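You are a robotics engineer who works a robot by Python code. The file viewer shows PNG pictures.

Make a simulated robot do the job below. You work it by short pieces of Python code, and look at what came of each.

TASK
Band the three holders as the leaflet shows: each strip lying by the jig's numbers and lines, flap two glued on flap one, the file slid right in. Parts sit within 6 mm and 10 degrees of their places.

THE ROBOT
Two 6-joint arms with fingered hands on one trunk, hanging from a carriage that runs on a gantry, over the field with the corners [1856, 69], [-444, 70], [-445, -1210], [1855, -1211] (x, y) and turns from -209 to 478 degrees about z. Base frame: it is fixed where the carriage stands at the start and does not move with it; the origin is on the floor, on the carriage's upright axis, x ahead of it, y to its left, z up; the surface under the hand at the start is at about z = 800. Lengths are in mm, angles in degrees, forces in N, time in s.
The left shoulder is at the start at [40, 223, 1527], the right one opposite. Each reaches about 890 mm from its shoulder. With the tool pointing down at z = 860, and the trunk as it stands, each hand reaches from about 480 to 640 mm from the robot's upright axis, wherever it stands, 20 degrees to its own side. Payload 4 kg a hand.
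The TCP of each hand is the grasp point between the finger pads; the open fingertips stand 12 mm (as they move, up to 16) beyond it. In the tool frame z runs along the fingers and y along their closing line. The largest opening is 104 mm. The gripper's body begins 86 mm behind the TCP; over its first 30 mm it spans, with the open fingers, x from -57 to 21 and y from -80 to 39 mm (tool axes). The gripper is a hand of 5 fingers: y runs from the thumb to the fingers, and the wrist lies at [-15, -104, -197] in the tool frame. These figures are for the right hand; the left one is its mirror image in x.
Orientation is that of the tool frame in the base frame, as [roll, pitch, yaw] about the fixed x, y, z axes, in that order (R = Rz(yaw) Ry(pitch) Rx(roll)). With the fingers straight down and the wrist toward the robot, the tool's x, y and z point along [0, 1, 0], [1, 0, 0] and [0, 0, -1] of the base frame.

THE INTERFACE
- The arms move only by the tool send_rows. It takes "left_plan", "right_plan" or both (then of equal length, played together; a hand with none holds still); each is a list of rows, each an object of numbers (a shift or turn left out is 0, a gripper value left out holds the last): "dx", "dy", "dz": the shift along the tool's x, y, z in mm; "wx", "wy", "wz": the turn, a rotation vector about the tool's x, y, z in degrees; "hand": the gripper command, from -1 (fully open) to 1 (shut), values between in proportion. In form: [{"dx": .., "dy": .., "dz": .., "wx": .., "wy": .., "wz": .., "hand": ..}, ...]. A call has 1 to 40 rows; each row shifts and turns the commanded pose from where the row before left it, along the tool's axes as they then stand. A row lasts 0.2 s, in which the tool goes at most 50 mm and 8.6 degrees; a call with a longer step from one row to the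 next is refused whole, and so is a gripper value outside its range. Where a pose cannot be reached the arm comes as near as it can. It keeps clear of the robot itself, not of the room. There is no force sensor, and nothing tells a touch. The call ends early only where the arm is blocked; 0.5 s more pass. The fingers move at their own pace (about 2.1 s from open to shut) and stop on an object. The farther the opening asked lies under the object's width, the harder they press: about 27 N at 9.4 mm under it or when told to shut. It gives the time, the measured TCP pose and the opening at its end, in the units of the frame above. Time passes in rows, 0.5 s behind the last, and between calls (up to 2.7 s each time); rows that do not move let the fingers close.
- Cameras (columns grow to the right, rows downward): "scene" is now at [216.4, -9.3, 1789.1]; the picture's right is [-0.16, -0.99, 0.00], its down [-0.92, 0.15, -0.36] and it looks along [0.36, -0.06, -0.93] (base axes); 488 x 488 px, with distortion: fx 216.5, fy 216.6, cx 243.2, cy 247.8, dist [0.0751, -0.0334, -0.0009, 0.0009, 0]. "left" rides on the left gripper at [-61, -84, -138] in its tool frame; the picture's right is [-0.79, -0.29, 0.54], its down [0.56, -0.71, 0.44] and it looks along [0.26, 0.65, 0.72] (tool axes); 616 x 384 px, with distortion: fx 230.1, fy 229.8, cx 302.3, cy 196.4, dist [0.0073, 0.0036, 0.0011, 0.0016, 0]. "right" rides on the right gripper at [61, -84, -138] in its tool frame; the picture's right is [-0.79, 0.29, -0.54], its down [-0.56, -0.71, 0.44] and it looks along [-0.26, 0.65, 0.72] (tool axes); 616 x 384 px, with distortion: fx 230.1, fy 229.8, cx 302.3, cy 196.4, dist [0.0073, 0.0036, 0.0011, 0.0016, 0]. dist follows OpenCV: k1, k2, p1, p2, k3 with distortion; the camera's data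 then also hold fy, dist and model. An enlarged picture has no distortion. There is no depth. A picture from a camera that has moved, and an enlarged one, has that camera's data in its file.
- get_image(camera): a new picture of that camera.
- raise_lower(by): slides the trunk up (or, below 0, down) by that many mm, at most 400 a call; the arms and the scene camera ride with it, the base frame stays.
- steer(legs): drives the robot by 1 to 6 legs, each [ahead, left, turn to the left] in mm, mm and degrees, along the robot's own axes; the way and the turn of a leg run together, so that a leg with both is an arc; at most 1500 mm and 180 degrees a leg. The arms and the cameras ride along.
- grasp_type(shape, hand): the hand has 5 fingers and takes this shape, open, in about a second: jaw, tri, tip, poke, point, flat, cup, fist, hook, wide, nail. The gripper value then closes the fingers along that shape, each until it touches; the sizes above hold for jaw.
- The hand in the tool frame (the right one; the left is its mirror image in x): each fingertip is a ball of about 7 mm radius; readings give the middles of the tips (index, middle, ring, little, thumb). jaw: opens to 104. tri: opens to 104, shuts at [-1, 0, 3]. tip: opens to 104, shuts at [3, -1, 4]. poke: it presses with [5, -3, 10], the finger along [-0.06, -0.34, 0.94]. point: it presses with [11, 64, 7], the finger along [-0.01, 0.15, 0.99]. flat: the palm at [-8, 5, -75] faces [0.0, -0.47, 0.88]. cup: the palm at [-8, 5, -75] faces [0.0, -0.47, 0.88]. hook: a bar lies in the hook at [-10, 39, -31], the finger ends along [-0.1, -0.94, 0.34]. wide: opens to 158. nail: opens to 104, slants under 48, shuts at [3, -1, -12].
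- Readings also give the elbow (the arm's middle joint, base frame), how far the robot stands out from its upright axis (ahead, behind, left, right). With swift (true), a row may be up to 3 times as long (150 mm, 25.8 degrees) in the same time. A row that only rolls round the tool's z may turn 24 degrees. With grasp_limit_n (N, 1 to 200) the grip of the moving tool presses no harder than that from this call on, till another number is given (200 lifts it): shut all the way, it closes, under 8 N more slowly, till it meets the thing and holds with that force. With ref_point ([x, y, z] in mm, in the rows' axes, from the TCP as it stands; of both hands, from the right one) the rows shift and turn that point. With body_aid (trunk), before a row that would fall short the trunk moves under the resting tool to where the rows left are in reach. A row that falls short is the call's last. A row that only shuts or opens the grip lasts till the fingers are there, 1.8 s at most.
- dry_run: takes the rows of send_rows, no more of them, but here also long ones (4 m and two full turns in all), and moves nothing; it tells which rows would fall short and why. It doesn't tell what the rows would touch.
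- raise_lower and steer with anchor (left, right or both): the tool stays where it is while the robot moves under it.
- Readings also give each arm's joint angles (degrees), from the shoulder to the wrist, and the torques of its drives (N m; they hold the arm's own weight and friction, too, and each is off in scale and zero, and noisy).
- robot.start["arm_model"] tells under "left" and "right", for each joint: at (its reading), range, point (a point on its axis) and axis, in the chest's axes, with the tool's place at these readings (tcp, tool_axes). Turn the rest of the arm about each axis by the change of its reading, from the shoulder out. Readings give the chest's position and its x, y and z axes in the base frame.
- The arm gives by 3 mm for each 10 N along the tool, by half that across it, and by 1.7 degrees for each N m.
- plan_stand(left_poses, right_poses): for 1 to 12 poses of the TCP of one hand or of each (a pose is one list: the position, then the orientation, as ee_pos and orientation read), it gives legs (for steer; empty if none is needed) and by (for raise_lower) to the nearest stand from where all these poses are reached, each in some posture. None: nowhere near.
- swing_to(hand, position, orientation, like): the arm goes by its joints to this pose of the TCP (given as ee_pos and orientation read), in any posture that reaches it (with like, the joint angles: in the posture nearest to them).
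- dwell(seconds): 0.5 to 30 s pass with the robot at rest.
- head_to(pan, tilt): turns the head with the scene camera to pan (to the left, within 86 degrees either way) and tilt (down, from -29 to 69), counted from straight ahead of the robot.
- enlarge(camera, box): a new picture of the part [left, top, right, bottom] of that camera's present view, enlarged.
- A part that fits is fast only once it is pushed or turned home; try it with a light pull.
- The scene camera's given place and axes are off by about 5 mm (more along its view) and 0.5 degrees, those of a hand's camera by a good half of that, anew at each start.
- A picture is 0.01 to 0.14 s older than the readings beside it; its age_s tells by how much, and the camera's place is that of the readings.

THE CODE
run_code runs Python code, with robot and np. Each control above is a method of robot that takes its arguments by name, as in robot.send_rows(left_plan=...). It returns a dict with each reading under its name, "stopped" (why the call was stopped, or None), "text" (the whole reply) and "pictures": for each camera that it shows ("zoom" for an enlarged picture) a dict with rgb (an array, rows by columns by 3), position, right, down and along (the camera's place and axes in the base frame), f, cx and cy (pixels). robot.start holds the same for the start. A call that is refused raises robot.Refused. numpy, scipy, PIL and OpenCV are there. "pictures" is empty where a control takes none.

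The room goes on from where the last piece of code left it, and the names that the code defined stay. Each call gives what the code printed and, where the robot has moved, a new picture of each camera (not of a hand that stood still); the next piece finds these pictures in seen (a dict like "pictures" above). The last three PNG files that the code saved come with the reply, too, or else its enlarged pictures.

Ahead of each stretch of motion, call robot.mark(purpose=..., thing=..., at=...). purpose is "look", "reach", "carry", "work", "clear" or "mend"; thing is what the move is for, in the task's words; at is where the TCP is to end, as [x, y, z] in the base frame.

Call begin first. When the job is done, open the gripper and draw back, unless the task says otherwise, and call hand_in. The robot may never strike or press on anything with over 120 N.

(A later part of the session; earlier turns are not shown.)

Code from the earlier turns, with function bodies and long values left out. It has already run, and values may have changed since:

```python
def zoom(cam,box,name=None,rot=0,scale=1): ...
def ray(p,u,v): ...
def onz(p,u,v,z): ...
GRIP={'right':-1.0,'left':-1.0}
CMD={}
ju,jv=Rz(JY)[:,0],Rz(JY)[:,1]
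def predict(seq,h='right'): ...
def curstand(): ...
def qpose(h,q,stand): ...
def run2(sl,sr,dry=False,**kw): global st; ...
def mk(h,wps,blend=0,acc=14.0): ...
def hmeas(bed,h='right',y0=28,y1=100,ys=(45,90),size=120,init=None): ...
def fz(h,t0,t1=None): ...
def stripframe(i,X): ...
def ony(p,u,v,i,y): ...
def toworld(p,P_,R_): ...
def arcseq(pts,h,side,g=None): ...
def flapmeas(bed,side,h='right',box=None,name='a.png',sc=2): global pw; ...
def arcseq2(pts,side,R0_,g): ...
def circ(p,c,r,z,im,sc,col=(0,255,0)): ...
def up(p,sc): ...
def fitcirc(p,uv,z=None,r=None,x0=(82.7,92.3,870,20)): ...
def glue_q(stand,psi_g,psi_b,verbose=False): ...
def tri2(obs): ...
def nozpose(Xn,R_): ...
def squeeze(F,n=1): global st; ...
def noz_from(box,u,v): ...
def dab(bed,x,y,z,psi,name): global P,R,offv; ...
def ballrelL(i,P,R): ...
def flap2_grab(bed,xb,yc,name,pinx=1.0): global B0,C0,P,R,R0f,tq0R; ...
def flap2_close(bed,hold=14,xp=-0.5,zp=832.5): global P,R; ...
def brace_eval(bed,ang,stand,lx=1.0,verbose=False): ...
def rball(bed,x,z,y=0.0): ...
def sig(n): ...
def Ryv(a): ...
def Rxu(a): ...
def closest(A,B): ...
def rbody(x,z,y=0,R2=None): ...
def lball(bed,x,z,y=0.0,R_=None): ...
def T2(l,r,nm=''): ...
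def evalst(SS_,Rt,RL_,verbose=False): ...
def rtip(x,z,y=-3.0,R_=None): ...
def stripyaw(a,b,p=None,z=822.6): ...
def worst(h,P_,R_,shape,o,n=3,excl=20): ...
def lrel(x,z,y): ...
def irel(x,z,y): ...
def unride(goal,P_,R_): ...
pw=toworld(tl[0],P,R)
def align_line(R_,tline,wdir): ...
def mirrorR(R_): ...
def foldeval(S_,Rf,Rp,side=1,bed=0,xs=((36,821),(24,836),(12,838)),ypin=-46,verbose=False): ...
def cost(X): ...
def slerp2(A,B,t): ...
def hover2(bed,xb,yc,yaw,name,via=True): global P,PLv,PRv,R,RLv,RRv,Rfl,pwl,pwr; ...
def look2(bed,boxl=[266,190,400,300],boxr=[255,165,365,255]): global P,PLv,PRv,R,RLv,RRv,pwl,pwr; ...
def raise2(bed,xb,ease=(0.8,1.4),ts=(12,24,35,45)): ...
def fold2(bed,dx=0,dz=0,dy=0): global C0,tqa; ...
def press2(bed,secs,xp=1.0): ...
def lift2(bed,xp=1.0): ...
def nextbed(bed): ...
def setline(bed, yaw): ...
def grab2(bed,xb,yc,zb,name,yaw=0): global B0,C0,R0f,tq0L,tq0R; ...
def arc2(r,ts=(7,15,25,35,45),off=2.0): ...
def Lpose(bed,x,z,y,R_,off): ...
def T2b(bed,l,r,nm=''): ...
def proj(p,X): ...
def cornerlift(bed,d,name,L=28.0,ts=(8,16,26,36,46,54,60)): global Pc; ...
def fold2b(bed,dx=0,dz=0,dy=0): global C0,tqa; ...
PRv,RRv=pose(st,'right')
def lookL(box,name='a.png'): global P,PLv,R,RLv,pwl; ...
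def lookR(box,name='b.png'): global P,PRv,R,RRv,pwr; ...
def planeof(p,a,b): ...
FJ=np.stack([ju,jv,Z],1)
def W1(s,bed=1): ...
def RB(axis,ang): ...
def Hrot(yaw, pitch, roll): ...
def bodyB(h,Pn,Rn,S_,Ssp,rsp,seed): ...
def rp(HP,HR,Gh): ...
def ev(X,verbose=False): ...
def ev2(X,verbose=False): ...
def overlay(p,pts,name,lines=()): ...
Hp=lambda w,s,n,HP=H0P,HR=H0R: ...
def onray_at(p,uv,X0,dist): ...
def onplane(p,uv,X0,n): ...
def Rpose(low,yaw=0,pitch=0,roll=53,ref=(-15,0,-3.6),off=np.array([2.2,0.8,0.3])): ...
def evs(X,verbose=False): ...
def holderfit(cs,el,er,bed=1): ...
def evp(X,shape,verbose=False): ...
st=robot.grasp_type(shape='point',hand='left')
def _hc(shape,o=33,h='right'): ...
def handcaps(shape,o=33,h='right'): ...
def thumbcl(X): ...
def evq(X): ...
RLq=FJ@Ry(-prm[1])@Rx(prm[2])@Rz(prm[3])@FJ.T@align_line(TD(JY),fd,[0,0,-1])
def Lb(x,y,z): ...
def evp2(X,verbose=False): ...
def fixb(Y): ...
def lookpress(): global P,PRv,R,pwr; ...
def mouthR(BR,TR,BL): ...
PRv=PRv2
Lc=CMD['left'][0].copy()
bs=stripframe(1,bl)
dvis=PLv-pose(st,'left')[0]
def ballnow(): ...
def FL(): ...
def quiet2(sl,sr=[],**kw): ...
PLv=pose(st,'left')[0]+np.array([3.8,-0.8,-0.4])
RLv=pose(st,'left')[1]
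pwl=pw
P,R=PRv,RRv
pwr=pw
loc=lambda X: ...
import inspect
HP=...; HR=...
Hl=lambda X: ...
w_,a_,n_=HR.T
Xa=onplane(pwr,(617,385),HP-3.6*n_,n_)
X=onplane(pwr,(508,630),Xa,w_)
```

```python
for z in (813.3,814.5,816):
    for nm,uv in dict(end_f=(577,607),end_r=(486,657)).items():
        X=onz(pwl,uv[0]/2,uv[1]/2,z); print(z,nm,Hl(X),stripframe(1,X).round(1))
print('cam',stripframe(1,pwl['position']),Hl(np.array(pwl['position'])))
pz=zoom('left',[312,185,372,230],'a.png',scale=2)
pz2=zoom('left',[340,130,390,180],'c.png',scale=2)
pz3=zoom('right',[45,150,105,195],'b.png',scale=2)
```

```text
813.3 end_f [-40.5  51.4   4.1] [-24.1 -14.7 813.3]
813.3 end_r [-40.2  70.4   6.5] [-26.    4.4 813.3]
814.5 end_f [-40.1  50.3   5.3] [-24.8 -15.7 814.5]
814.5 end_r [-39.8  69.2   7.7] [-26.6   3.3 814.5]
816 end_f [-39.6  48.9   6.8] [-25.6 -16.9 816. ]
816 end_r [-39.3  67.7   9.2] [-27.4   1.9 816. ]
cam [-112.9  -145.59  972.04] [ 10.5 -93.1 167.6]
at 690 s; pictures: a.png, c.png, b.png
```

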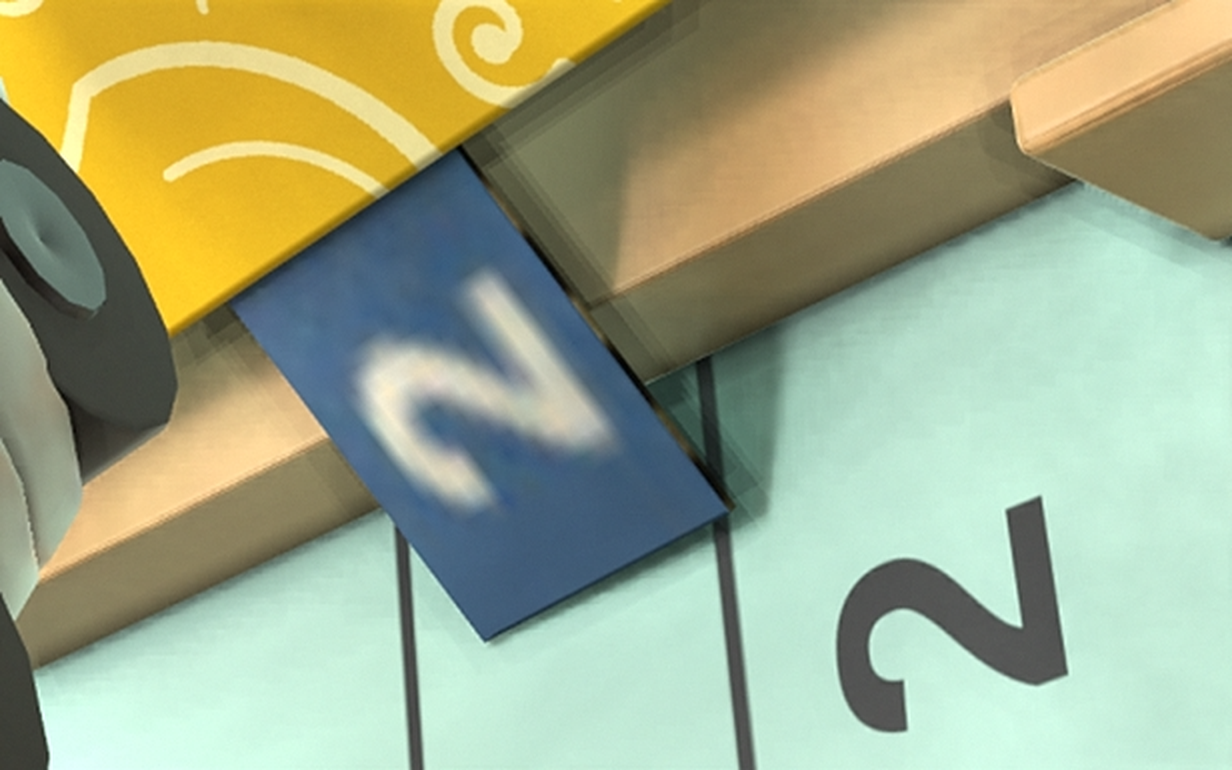

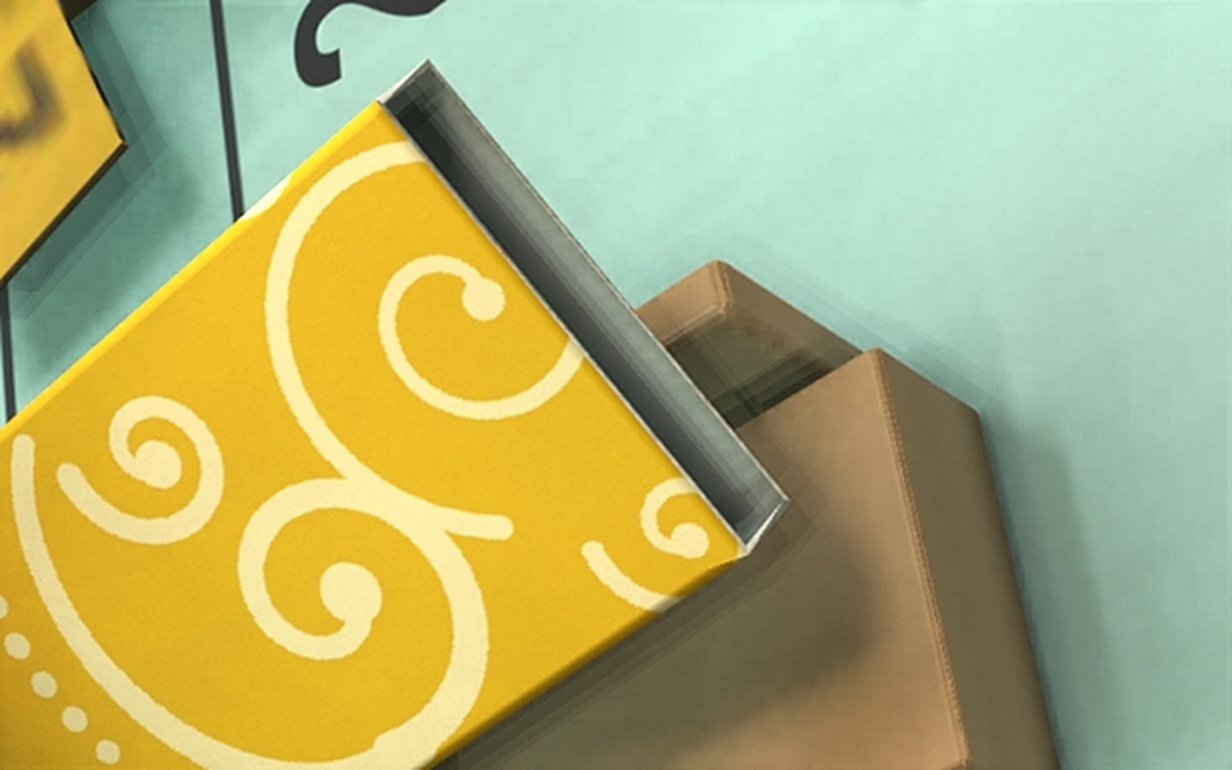

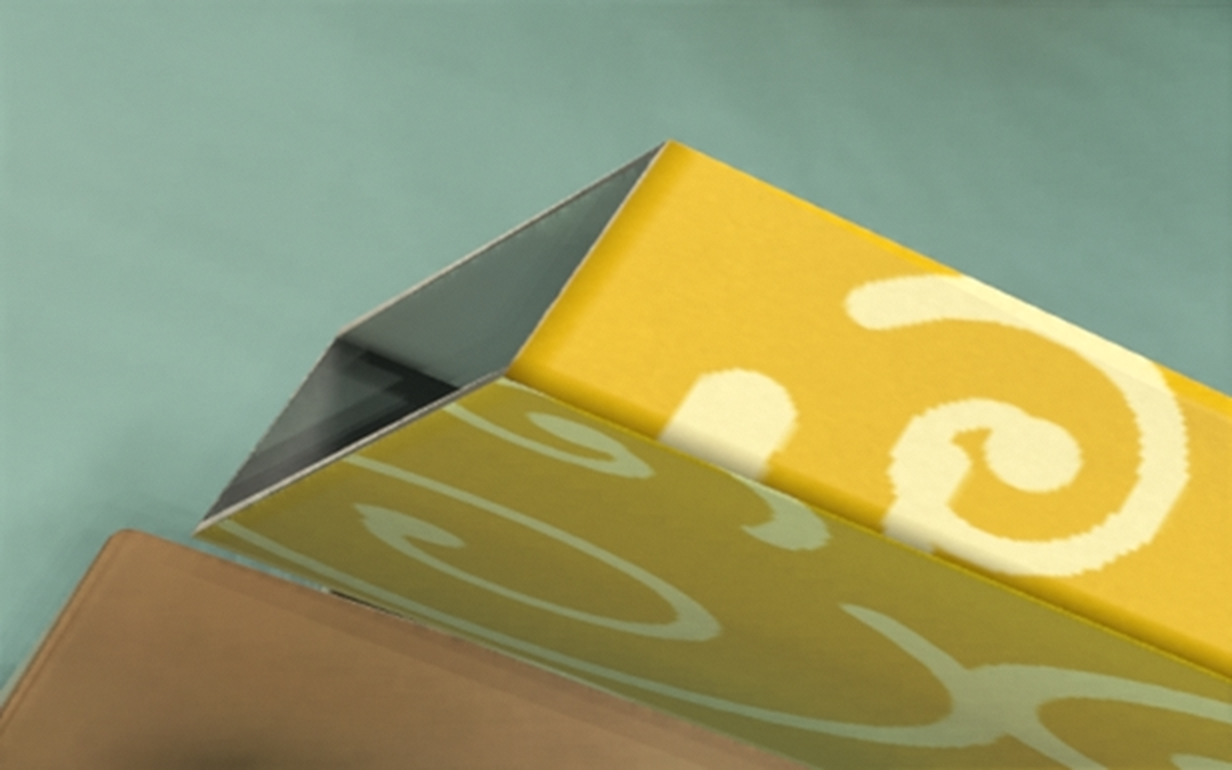

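```python
from scipy.optimize import least_squares
def wv(p,PP,RR,h): 
    return p
# enlarged views into the corrected world frame
def zw(cam,box,name=None):
    global P,R
    P,R=(PLv,RLv) if cam=='left' else (PRv,RRv)
    flapmeas(1,-1,h=cam,box=box,name=name or 'tmp.png',sc=2); return pw
zA=zw('left',[312,185,372,230]); zC=zw('left',[340,130,390,180]); zB=zw('right',[45,150,105,195])
def rayd(p,uv):
    o,d=ray(p,uv[0]/2,uv[1]/2); d=np.array(d,float); return np.array(o,float),d/np.linalg.norm(d)
def model(x):
    HRm=Hrot(np.array([x[3]]),np.array([x[4]]),np.array([x[5]]))[0]; HPm=W1(x[:3])
    wA,s0,am,aA,aB,nB,af=x[6:13]
    L=lambda w,s,n: HPm+HRm@np.array([w,s,n])
    d=lambda a: np.array([np.cos(np.radians(a)),np.sin(np.radians(a))])
    A1=np.array([wA,-3.5]); A=A1+31*d(-90+am); B=A+8.8*d(-90+am+aA); T=B+24*d(-90+am+aA+aB)
    B1=np.array([-14.9,nB]); E=B1+26.3*d(180-af)
    pts=dict(TR=L(15,0,3.6),TL=L(-15,0,3.6),BR=L(15,0,-3.6),BL=L(-15,0,-3.6),TR2=L(15,120,3.6),TL2=L(-15,120,3.6),BR2=L(15,120,-3.6))
    for k,v in dict(A1=A1,A=A,B=B,T=T,B1=B1,E=E).items():
        pts[k+'f']=L(v[0],s0,v[1]); pts[k+'r']=L(v[0],s0+21,v[1])
    return pts
OBP=[(zC,(379,100),'TR'),(zC,(429,61),'BR'),(zC,(746,555),'TL'),(zC,(791,500),'BL'),(zB,(669,139),'TR'),(zB,(505,376),'BR'),(zB,(194,531),'BL'),(zB,(335,335),'TL'),
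     (zA,(730,511),'Ef'),(zA,(486,640),'Er'),(pwl,(390,238),'Tf'),(pwl,(314,306),'Tr'),(pwr,(683,497),'Tf'),(pwr,(834,546),'Tr'),(pwr,(617,385),'A1f'),(pwr,(756,437),'A1r'),(pwr,(508,630),'Af'),(pwr,(541,629),'Bf'),(pwr,(704,664),'Br')]
OBL=[(zA,(460,150),'B1f','Ef'),(zA,(232,300),'B1r','Er'),(zA,(670,0),'TL','TL2'),(zA,(170,335),'TL','TL2'),(pwl,(285,370),'TR','TR2'),(pwr,(1000,463),'TR','TR2'),(pwr,(600,272-0),None,None)][:6]
def res(x):
    p=model(x); r=[]
    for v,uv,k in OBP:
        o,d=rayd(v,uv); e=p[k]-o; r+=list(e-d*(e@d))
    for v,uv,k1,k2 in OBL:
        o,d=rayd(v,uv); n=np.cross(d,p[k2]-p[k1]); r.append((p[k1]-o)@n/np.linalg.norm(n))
    r.append((np.hypot(x[6]+14.9,x[11]+3.5)-8.8)*1.0)
    return np.array(r)
x0=[6,-62.9,846,0.6,-5.5,49,-6.7,51.5,0,90,41,-0.8,0]
s_=least_squares(res,x0); print(s_.x.round(1),'rms',np.sqrt(np.mean(s_.fun**2)).round(2)); print(s_.fun.round(1))
print('sd',np.sqrt(np.diag(np.linalg.inv(s_.jac.T@s_.jac)))*0.3)
for k,v in model(s_.x).items(): print(k,stripframe(1,v).round(1))
```

```text
[  6.  -63.  846.    1.1  -5.   48.   -7.5  51.3   1.9  94.6  35.8   1.6   3.8] rms 0.26
[ 0.1  0.1  0.2  0.1 -0.2  0.  -0.2  0.2 -0.  -0.2  0.1 -0.1  0.1 -0.  -0.1  0.2 -0.1 -0.3 -0.  -0.1  0.  -0.4  0.   0.6 -0.3 -0.1 -0.3 -0.2 -0.2 -0.3 -0.2
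  0.3  0.2 -0.2  0.2  0.1  0.  -0.1 -0.1  0.2  0.2 -0.1  0.2 -0.1 -0.3  0.5  0.1 -0.6  0.  -0.5 -0.2  0.  -0.1 -0.   0.1  0.2  0.  -0.1 -0.2  0.   0.1  0.7
 -1.   0.2]
sd [0.14 0.12 0.13 0.16 0.14 0.46 0.32 0.19 0.85 1.9  2.19 0.34 1.09]
TR [ 13.4 -61.6 859.5]
TL [ -6.7 -64.  837.3]
BR [ 18.7 -62.  854.7]
BL [ -1.3 -64.3 832.5]
TR2 [ 11.1  57.9 849. ]
TL2 [ -8.9  55.5 826.8]
BR2 [ 16.5  57.5 844.2]
A1f [  2.7 -12.6 833.7]
A1r [  2.3   8.3 831.8]
Af [ 26.4 -13.9 813.8]
Ar [ 26.   7. 812.]
Bf [ 31.5 -13.2 820.9]
Br [ 31.1   7.7 819.1]
Tf [ 31.3 -11.1 844.8]
Tr [ 31.    9.8 843. ]
B1f [ -6.1 -13.  831.6]
B1r [ -6.5   7.9 829.7]
Ef [-24.9 -14.9 813.3]
Er [-25.3   6.  811.5]
at 690 s; pictures: tmp.png
```

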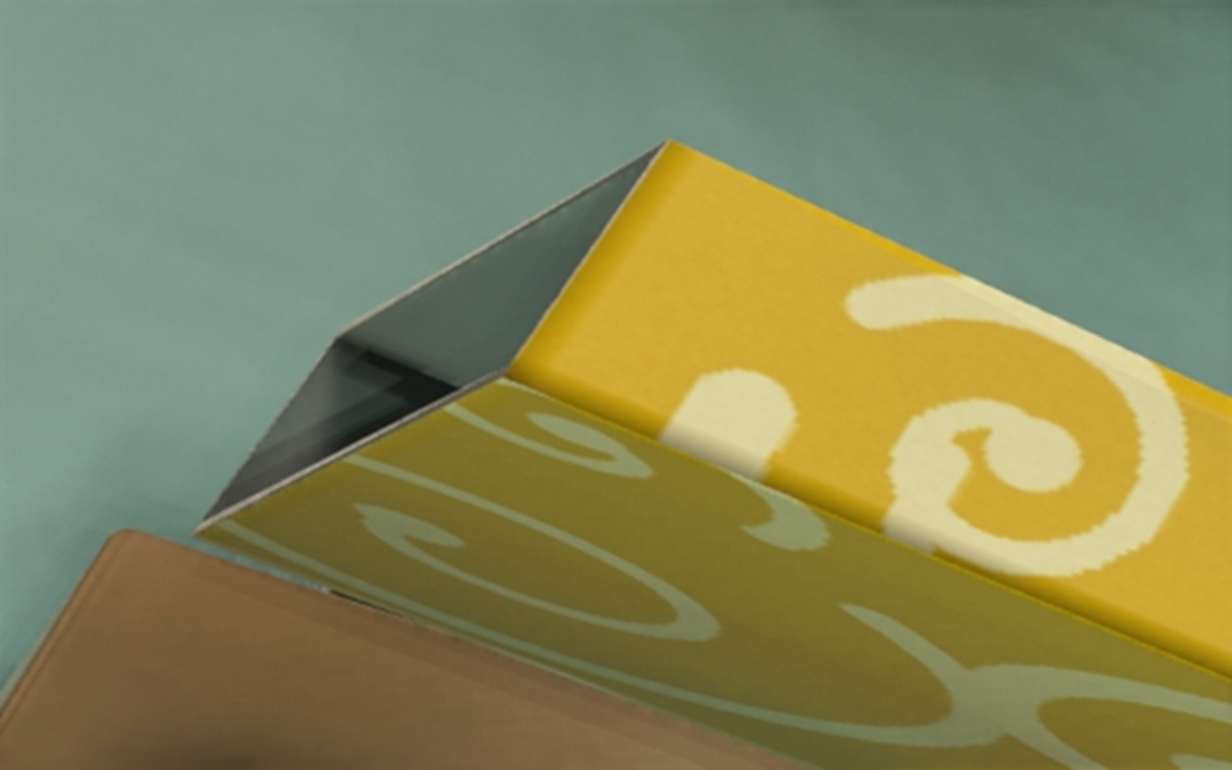

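```python
print(FJ.T@RLq, ballnow(), bs, Lc, dvis, CMD['left'][0], GRIP)
print('finger dir',FJ.T@RLq@np.array([0.01,0.28,0.96]), 'distal', FJ.T@RLq@np.array([0.01,0.15,0.99]))
tipL=np.array(st['left_fingertips'][0])
def Lball(b,R_,off=None):
    off=dvis if off is None else off
    return W1(b)-off-R_@tipL
print(Lball(ballnow(),RLq)-CMD['left'][0])
for a in (0,-8,-15,-20):
    R_=Ryv(a)@RLq; P_=Lball([10,-2.5,861],R_)
    print(a,(FJ.T@R_@np.array([0.01,0.28,0.96])).round(2),worst('left',P_,R_,'point',96,excl=0) if False else '', predict([(P_,R_,1)],'left').round())
```

```text
[[-0.36  0.93 -0.04]
 [ 0.88  0.35  0.33]
 [ 0.32  0.08 -0.94]] [ -0.78  -3.1  868.57] [ -2.09  -4.55 870.21] [295.69  19.93 871.02] [ 2.58  0.9  -1.76] [297.82  19.68 868.81] {'right': 0.6153846153846154, 'left': 1.0}
finger dir [ 0.22  0.42 -0.88] distal [ 0.09  0.38 -0.92]
[-0.16  3.06  0.06]
0 [ 0.22  0.42 -0.88]  [[ 59. -17.   0.  56.  28. -89. -77.   0.]]
-8 [ 0.34  0.42 -0.84]  [[ 59. -13.   0.  54.  38. -87. -77.   0.]]
-15 [ 0.44  0.42 -0.8 ]  [[ 59. -11.   0.  51.  46. -85. -77.   0.]]
-20 [ 0.5   0.42 -0.75]  [[ 59.  -9.   0.  48.  52. -84. -78.   0.]]
at 690 s; pictures: none, as the robot has not moved
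```

```python
RLp=Ryv(-8)@RLq
offL=np.array([3.5,1.6,-1.2])
Pq=Lball([9.7,-2.5,863.5],RLp,offL)
robot.mark(purpose='mend',thing='blue strip caught in the yellow holder',at=[float(v) for v in Pq.round()])
quiet2(mk('left',[dict(p=Pq,R=RLp,v=5,w=3)]))
tqa=list(st['left_joint torques'])
lookL([300,150,390,230]); lookR([120,150,250,290])
print(stripframe(1,PLv+RLv@np.array(st['left_fingertips'][0])),ballnow())
```

```text
vis [311.54  26.07 854.79] [167.73 -15.39 120.34] n 2 rms 0.01 read [307.2   27.06 854.  ] vis-cmd [3.62 2.36 0.19]
vis [379.09 114.9  877.01] [ 145.09    6.45 -113.07] n 2 rms 0.00 read [376.99 113.84 876.77] vis-cmd [ 1.75  1.03 -1.39]
[  9.85  -1.36 864.67] [  9.61  -1.56 863.48]
at 691 s; pictures: scene, left, a.png, b.png
```

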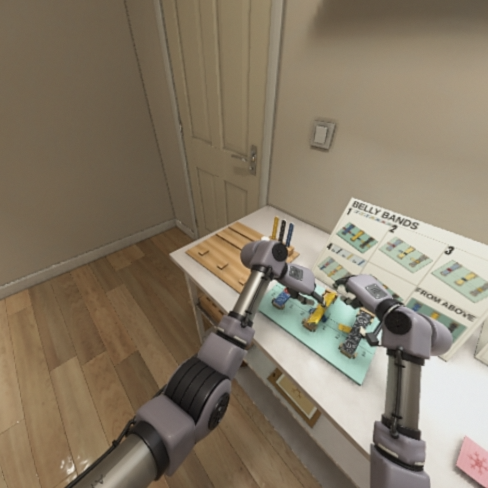

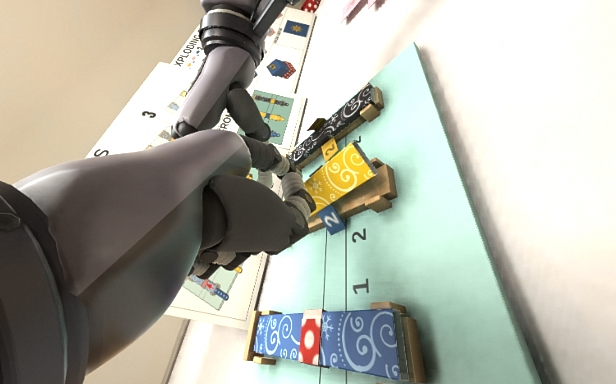

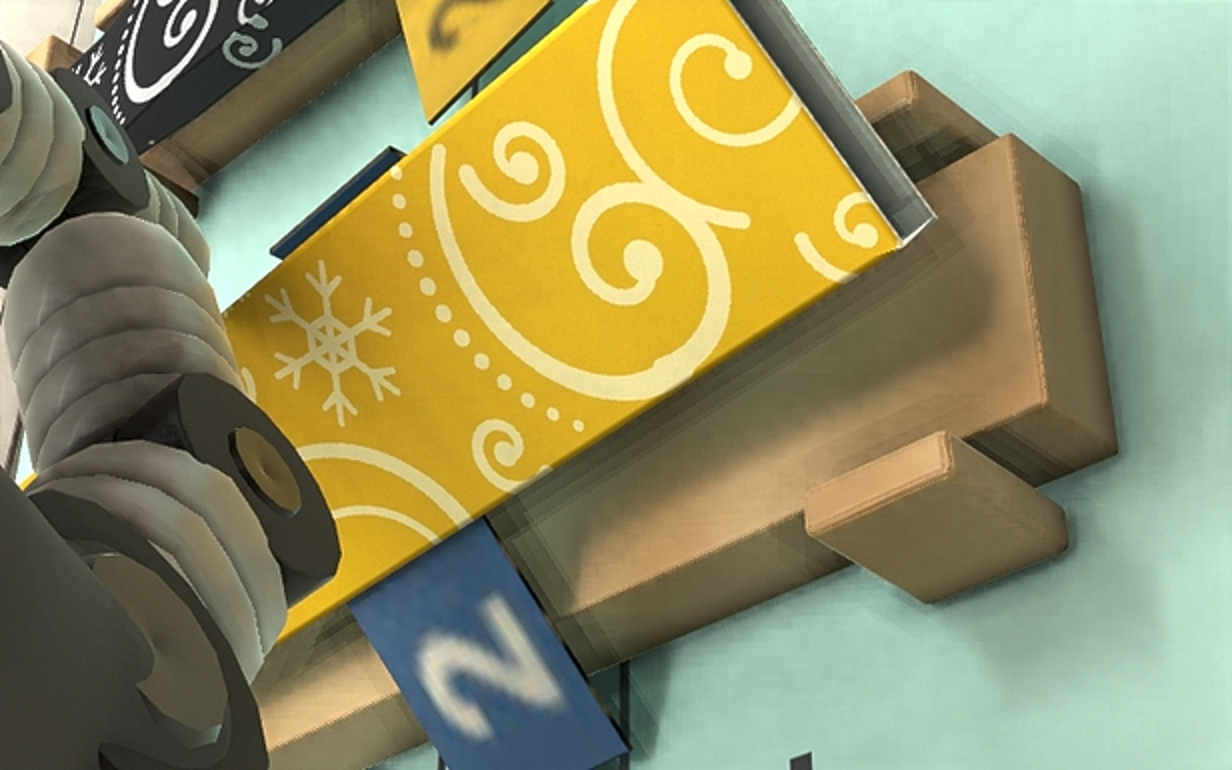

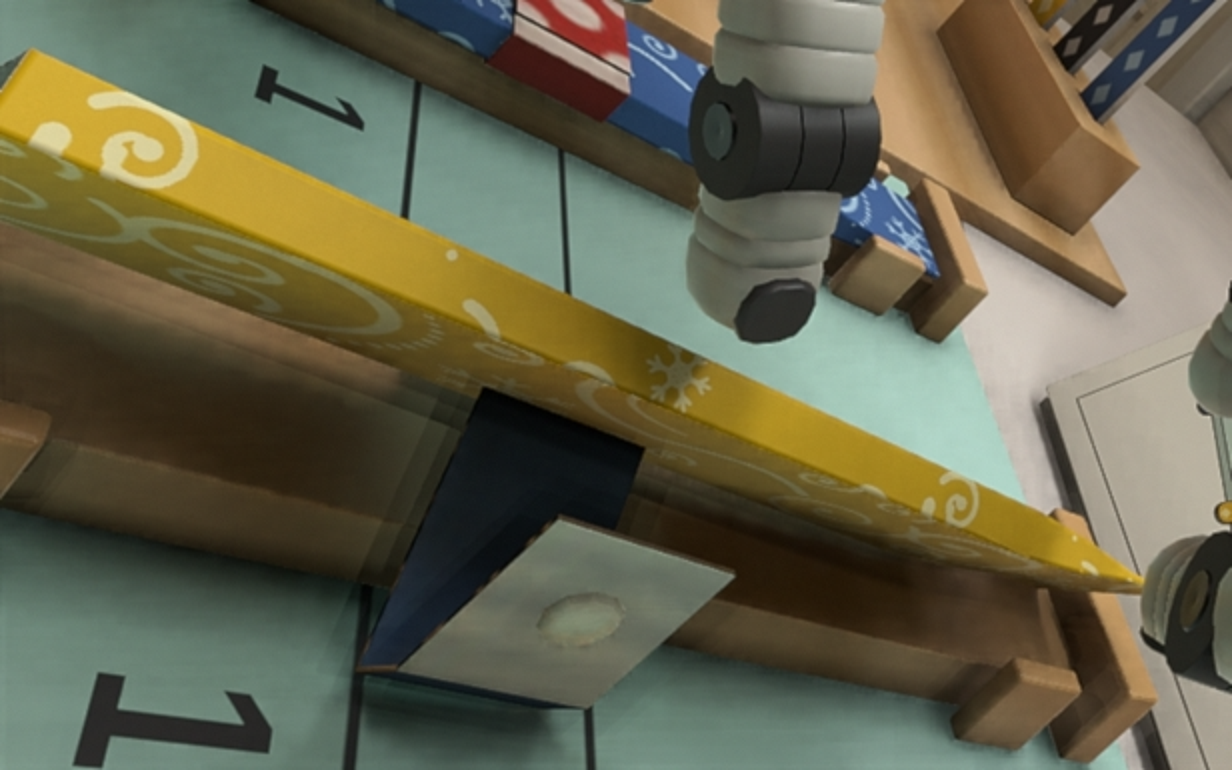

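```python
dpr=FJ@np.array([0.26,0,-0.966])
Pq0=CMD['left'][0]-jv*1.5
def pstep(d,name,v=1.5):
    quiet2(mk('left',[dict(p=Pq0+dpr*d,v=v)]))
    print(d,'ball',ballnow().round(1),'F',FL(),'tip',st['left_fingertips'][0])
    zoom('right',[100,150,250,290],name,scale=1.5)
zoom('right',[100,150,250,290],'a.png',scale=1.5)
pstep(8,'b.png')
if abs(FL()[2])<12: pstep(11,'c.png')
```

```text
8 ball [ 12.1  -2.5 858.5] F [ 1.5  0.5 -4.2] tip [-11.0, 64.1, -1.2]
11 ball [ 13.9  -1.5 854.3] F [ 1.7  1.  -5.9] tip [-11.7, 63.6, -0.4]
at 693 s; pictures: scene, left, a.png, b.png, c.png
```

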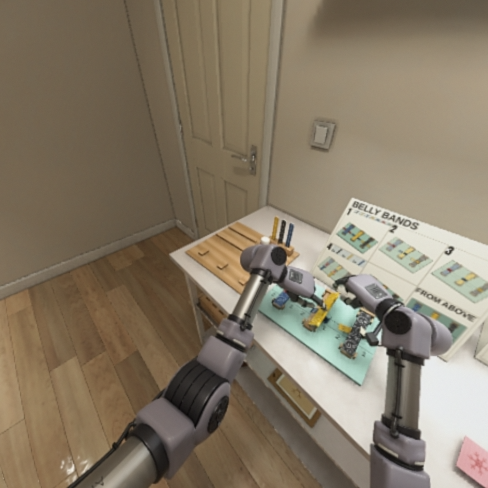

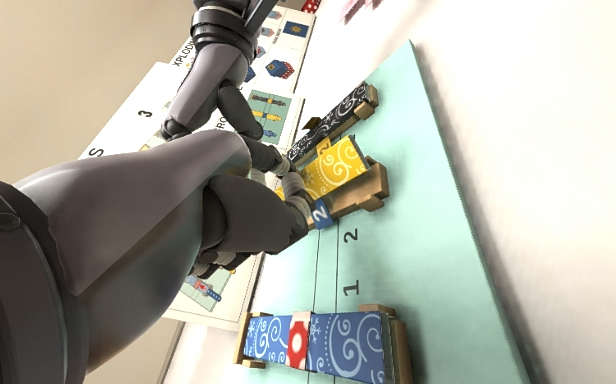

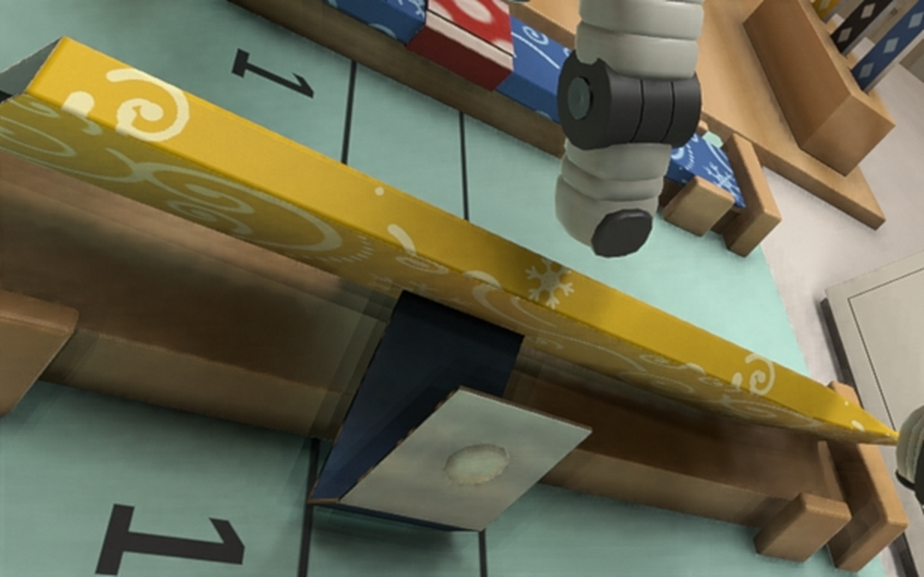

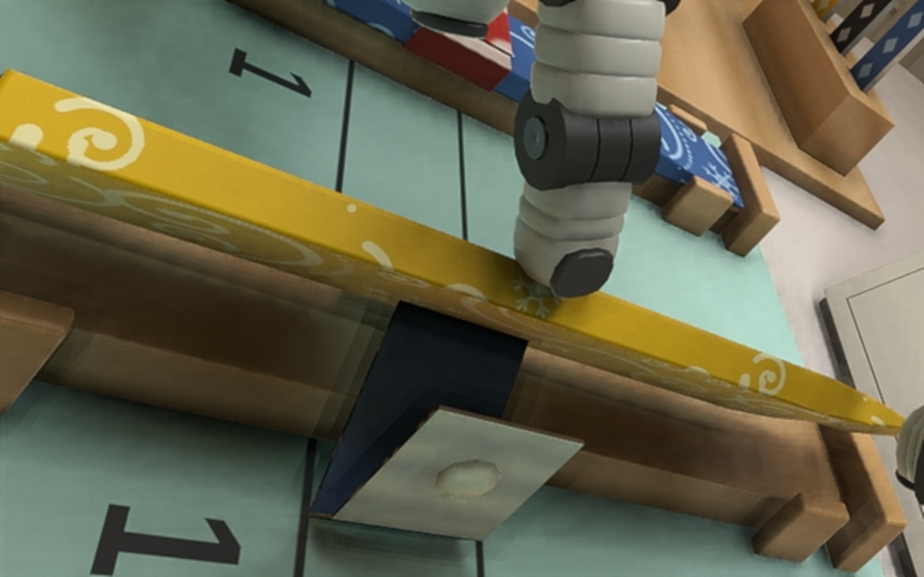

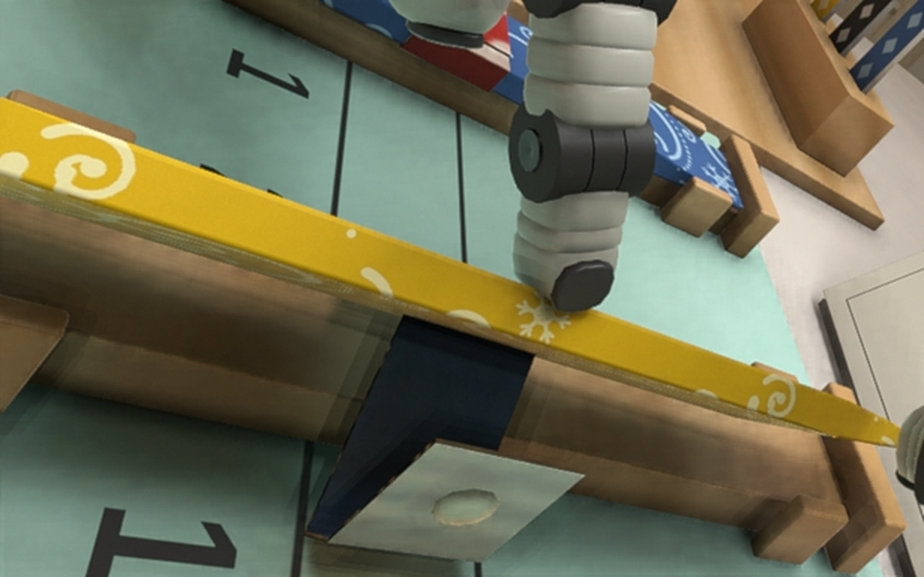

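```python
lookL([300,130,400,235]); lookR([40,150,290,310])
print(stripframe(1,PLv+RLv@np.array(st['left_fingertips'][0])))
```

```text
vis [314.38  25.04 845.97] [167.15 -15.44 120.37] n 2 rms 0.02 read [311.89  25.86 845.63] vis-cmd [3.47 2.56 2.  ]
vis [378.67 115.44 877.5 ] [ 145.12    6.5  -113.09] n 2 rms 0.01 read [375.61 115.34 878.05] vis-cmd [ 1.33  1.57 -0.91]
[ 13.63  -3.13 856.86]
at 693 s; pictures: a.png, b.png
```

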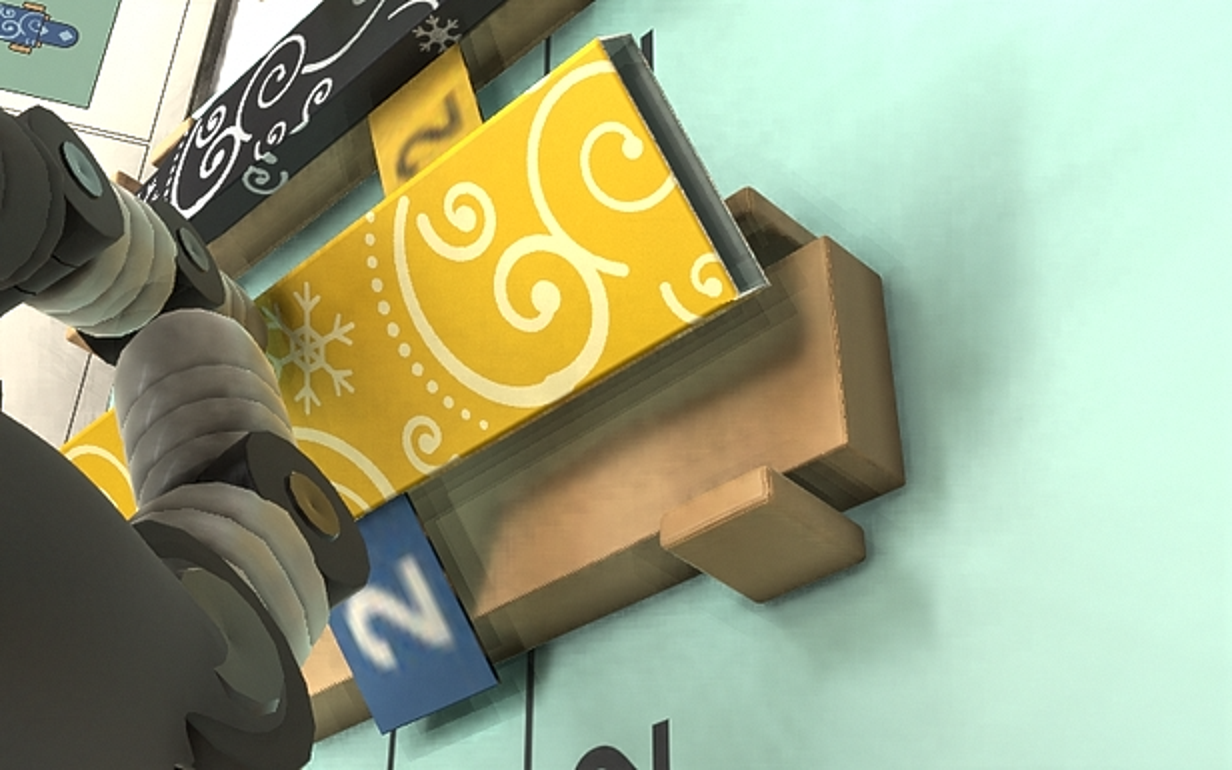

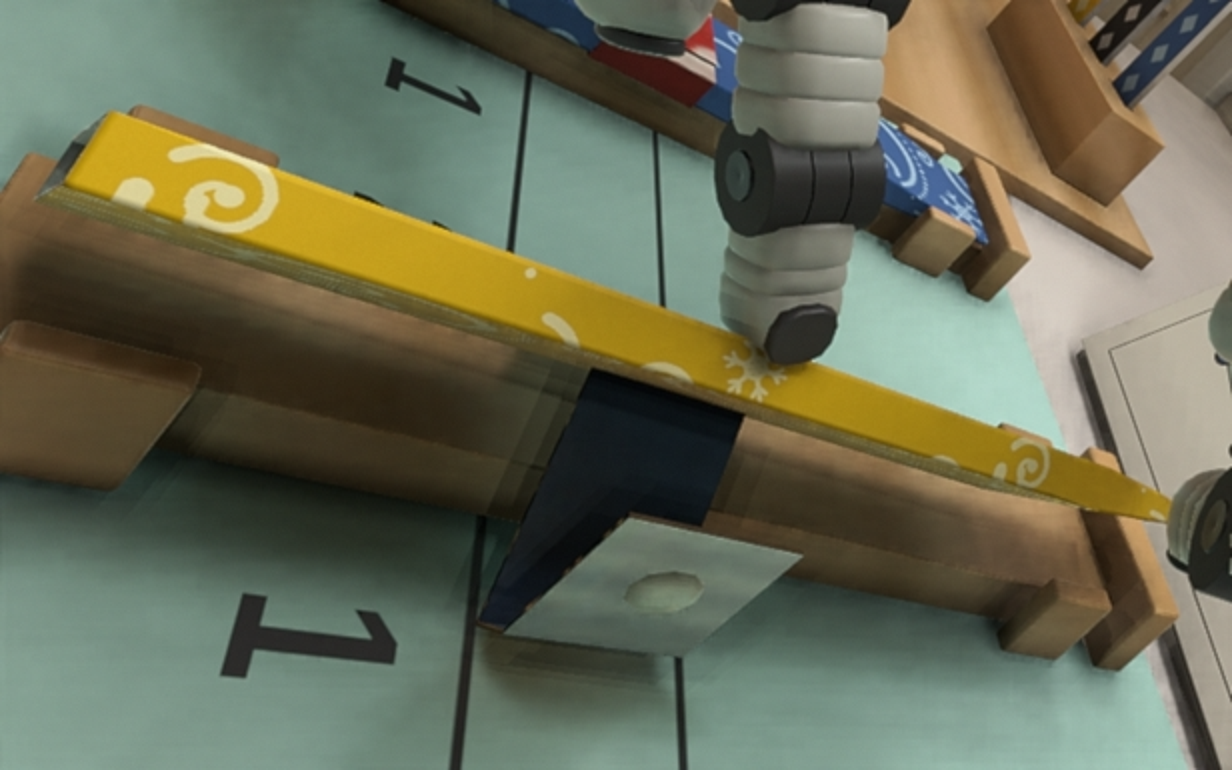

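```python
OBP=[(pwl,(598,38),'TR'),(pwl,(632,35),'BR'),(pwl,(738,298),'TL'),(pwl,(768,286),'BL'),(pwr,(108,112),'TR'),(pwr,(62,184),'BR'),(pwr,(36,198),'BL'),(pwr,(73,142),'TL'),
     (pwl,(498,684),'Ef'),(pwl,(382,733),'Er'),(pwr,(629,513),'Tf'),(pwr,(802,555),'Tr'),(pwr,(592,369),'A1f'),(pwr,(745,416),'A1r'),(pwr,(478,622),'Af'),(pwr,(504,633),'Bf'),(pwr,(680,656),'Br')]
OBL=[(pwl,(410,494),'B1f','Ef'),(pwl,(330,617),'B1r','Er'),(pwl,(410,491),'TL','TL2'),(pwl,(65,441),'TR','TR2'),(pwr,(1000,428),'TR','TR2')]
x1=s_.x.copy(); s2_=least_squares(res,x1); print(s2_.x.round(1),'rms',np.sqrt(np.mean(s2_.fun**2)).round(2))
for k,v in model(s2_.x).items(): print(k,stripframe(1,v).round(1))
```

```text
[ 11.6 -63.1 842.5   0.2   0.   43.1  -7.5  51.   -1.4  95.1  36.8   1.    4.1] rms 0.19
TR [ 20.1 -63.1 855.4]
TL [ -1.8 -63.2 834.9]
BR [ 25.  -63.1 850.2]
BL [  3.1 -63.2 829.7]
TR2 [ 19.6  56.9 855.5]
TL2 [ -2.3  56.8 835. ]
BR2 [ 24.6  56.9 850.2]
A1f [  8.4 -12.2 834.9]
A1r [  8.3   8.8 834.9]
Af [ 29.  -12.1 811.8]
Ar [ 28.9   8.9 811.8]
Bf [ 35.  -12.1 818.2]
Br [ 34.9   8.9 818.2]
Tf [ 37.7 -12.1 842. ]
Tr [ 37.6   8.9 842.1]
B1f [ -0.1 -12.2 833.1]
B1r [ -0.2   8.8 833.1]
Ef [-20.6 -12.3 816.5]
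Er [-20.6   8.7 816.6]
at 693 s; pictures: none, as the robot has not moved
```

```python
Bc=lambda x,y,z: Lball([x,y,z],RLp,offL)
quiet2(mk('left',[dict(p=Bc(14,-3.5,860),v=3),dict(p=Bc(18.6,-3.5,862),v=3)],blend=2))
tqa=list(st['left_joint torques'])
def vstep(x,z,name,y=-3.5,v=2):
    quiet2(mk('left',[dict(p=Bc(x,y,z),v=v)]))
    print((x,z),'ball',ballnow().round(1),'F',FL(),'tip',st['left_fingertips'][0])
    zoom('right',[100,150,250,290],name,scale=1.5)
print(ballnow())
zoom('right',[100,150,250,290],'a.png',scale=1.5)
vstep(19.3,855,'b.png')
vstep(20,851,'c.png')
```

```text
[ 17.79  -0.38 861.54]
(19.3, 855) ball [ 19.5  -1.9 856.1] F [ 0.3  0.3 -0.2] tip [-10.8, 62.8, -0.1]
(20, 851) ball [ 21.4  -2.5 851.9] F [-0.6  0.3 -1.1] tip [-12.3, 64.0, -1.5]
at 697 s; pictures: scene, left, a.png, b.png, c.png
```

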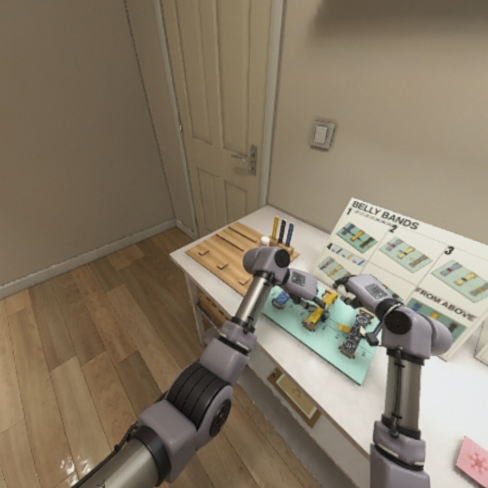

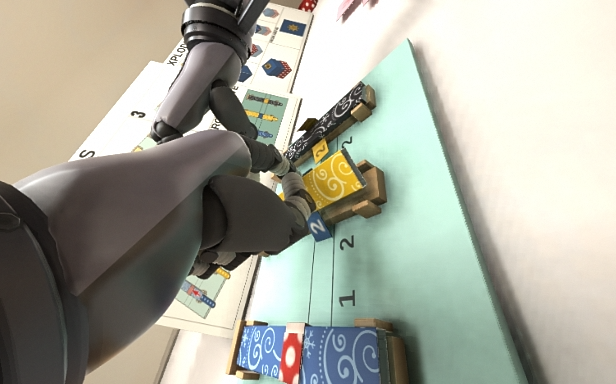

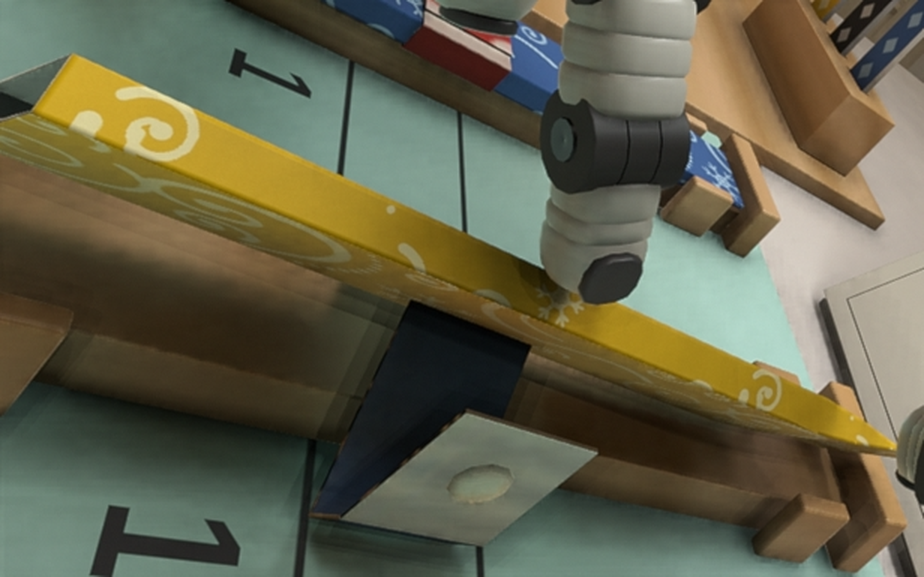

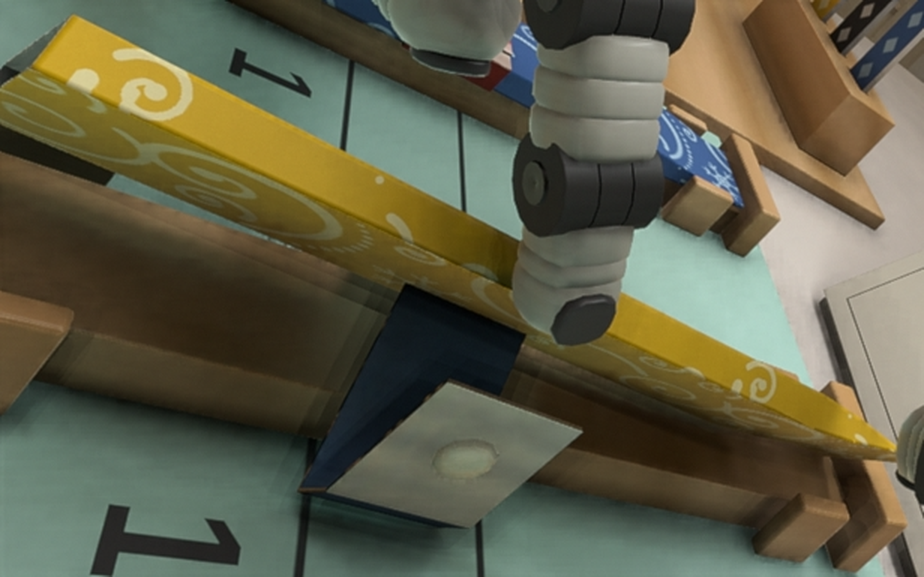

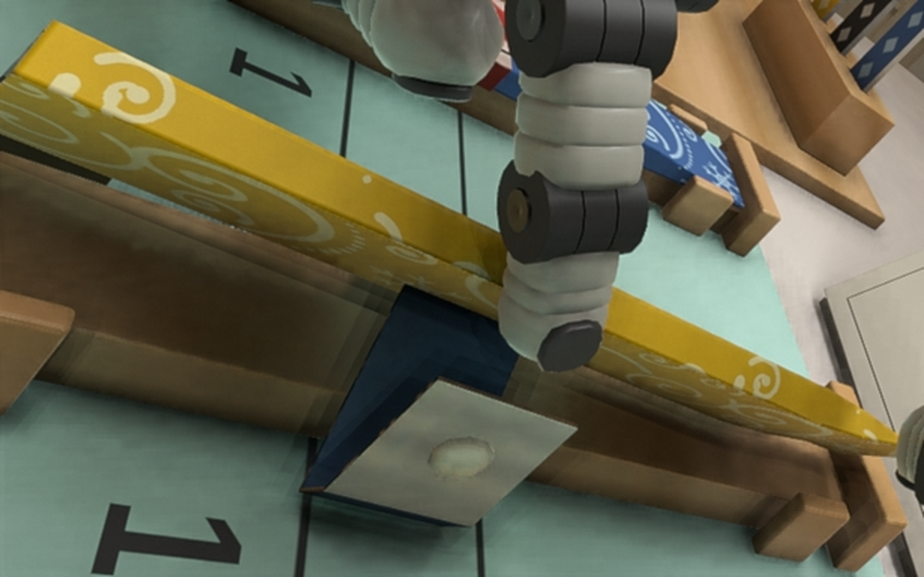

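```python
RLp=Ryv(-3)@RLq
quiet2(mk('left',[dict(p=Lball([21,-3.5,862],Ryv(-7)@RLq,offL),R=Ryv(-7)@RLq,v=5,w=2),dict(p=Bc(11.5,-3.5,864),R=RLp,v=5,w=2)],blend=3))
tqa=list(st['left_joint torques'])
lookL([300,130,400,235]); lookR([40,140,290,300])
print(stripframe(1,PLv+RLv@np.array(st['left_fingertips'][0])),ballnow())
```

```text
vis [312.79  24.43 859.55] [172.34 -17.49 118.93] n 3 rms 0.03 read [309.76  25.47 859.4 ] vis-cmd [ 3.62  1.62 -0.94]
vis [379.   115.22 877.39] [ 145.15    6.48 -113.09] n 2 rms 0.00 read [376.13 114.92 877.66] vis-cmd [ 1.67  1.35 -1.01]
[ 11.74  -2.29 864.29] [ 10.78  -2.42 863.33]
at 698 s; pictures: scene, left, a.png, b.png
```

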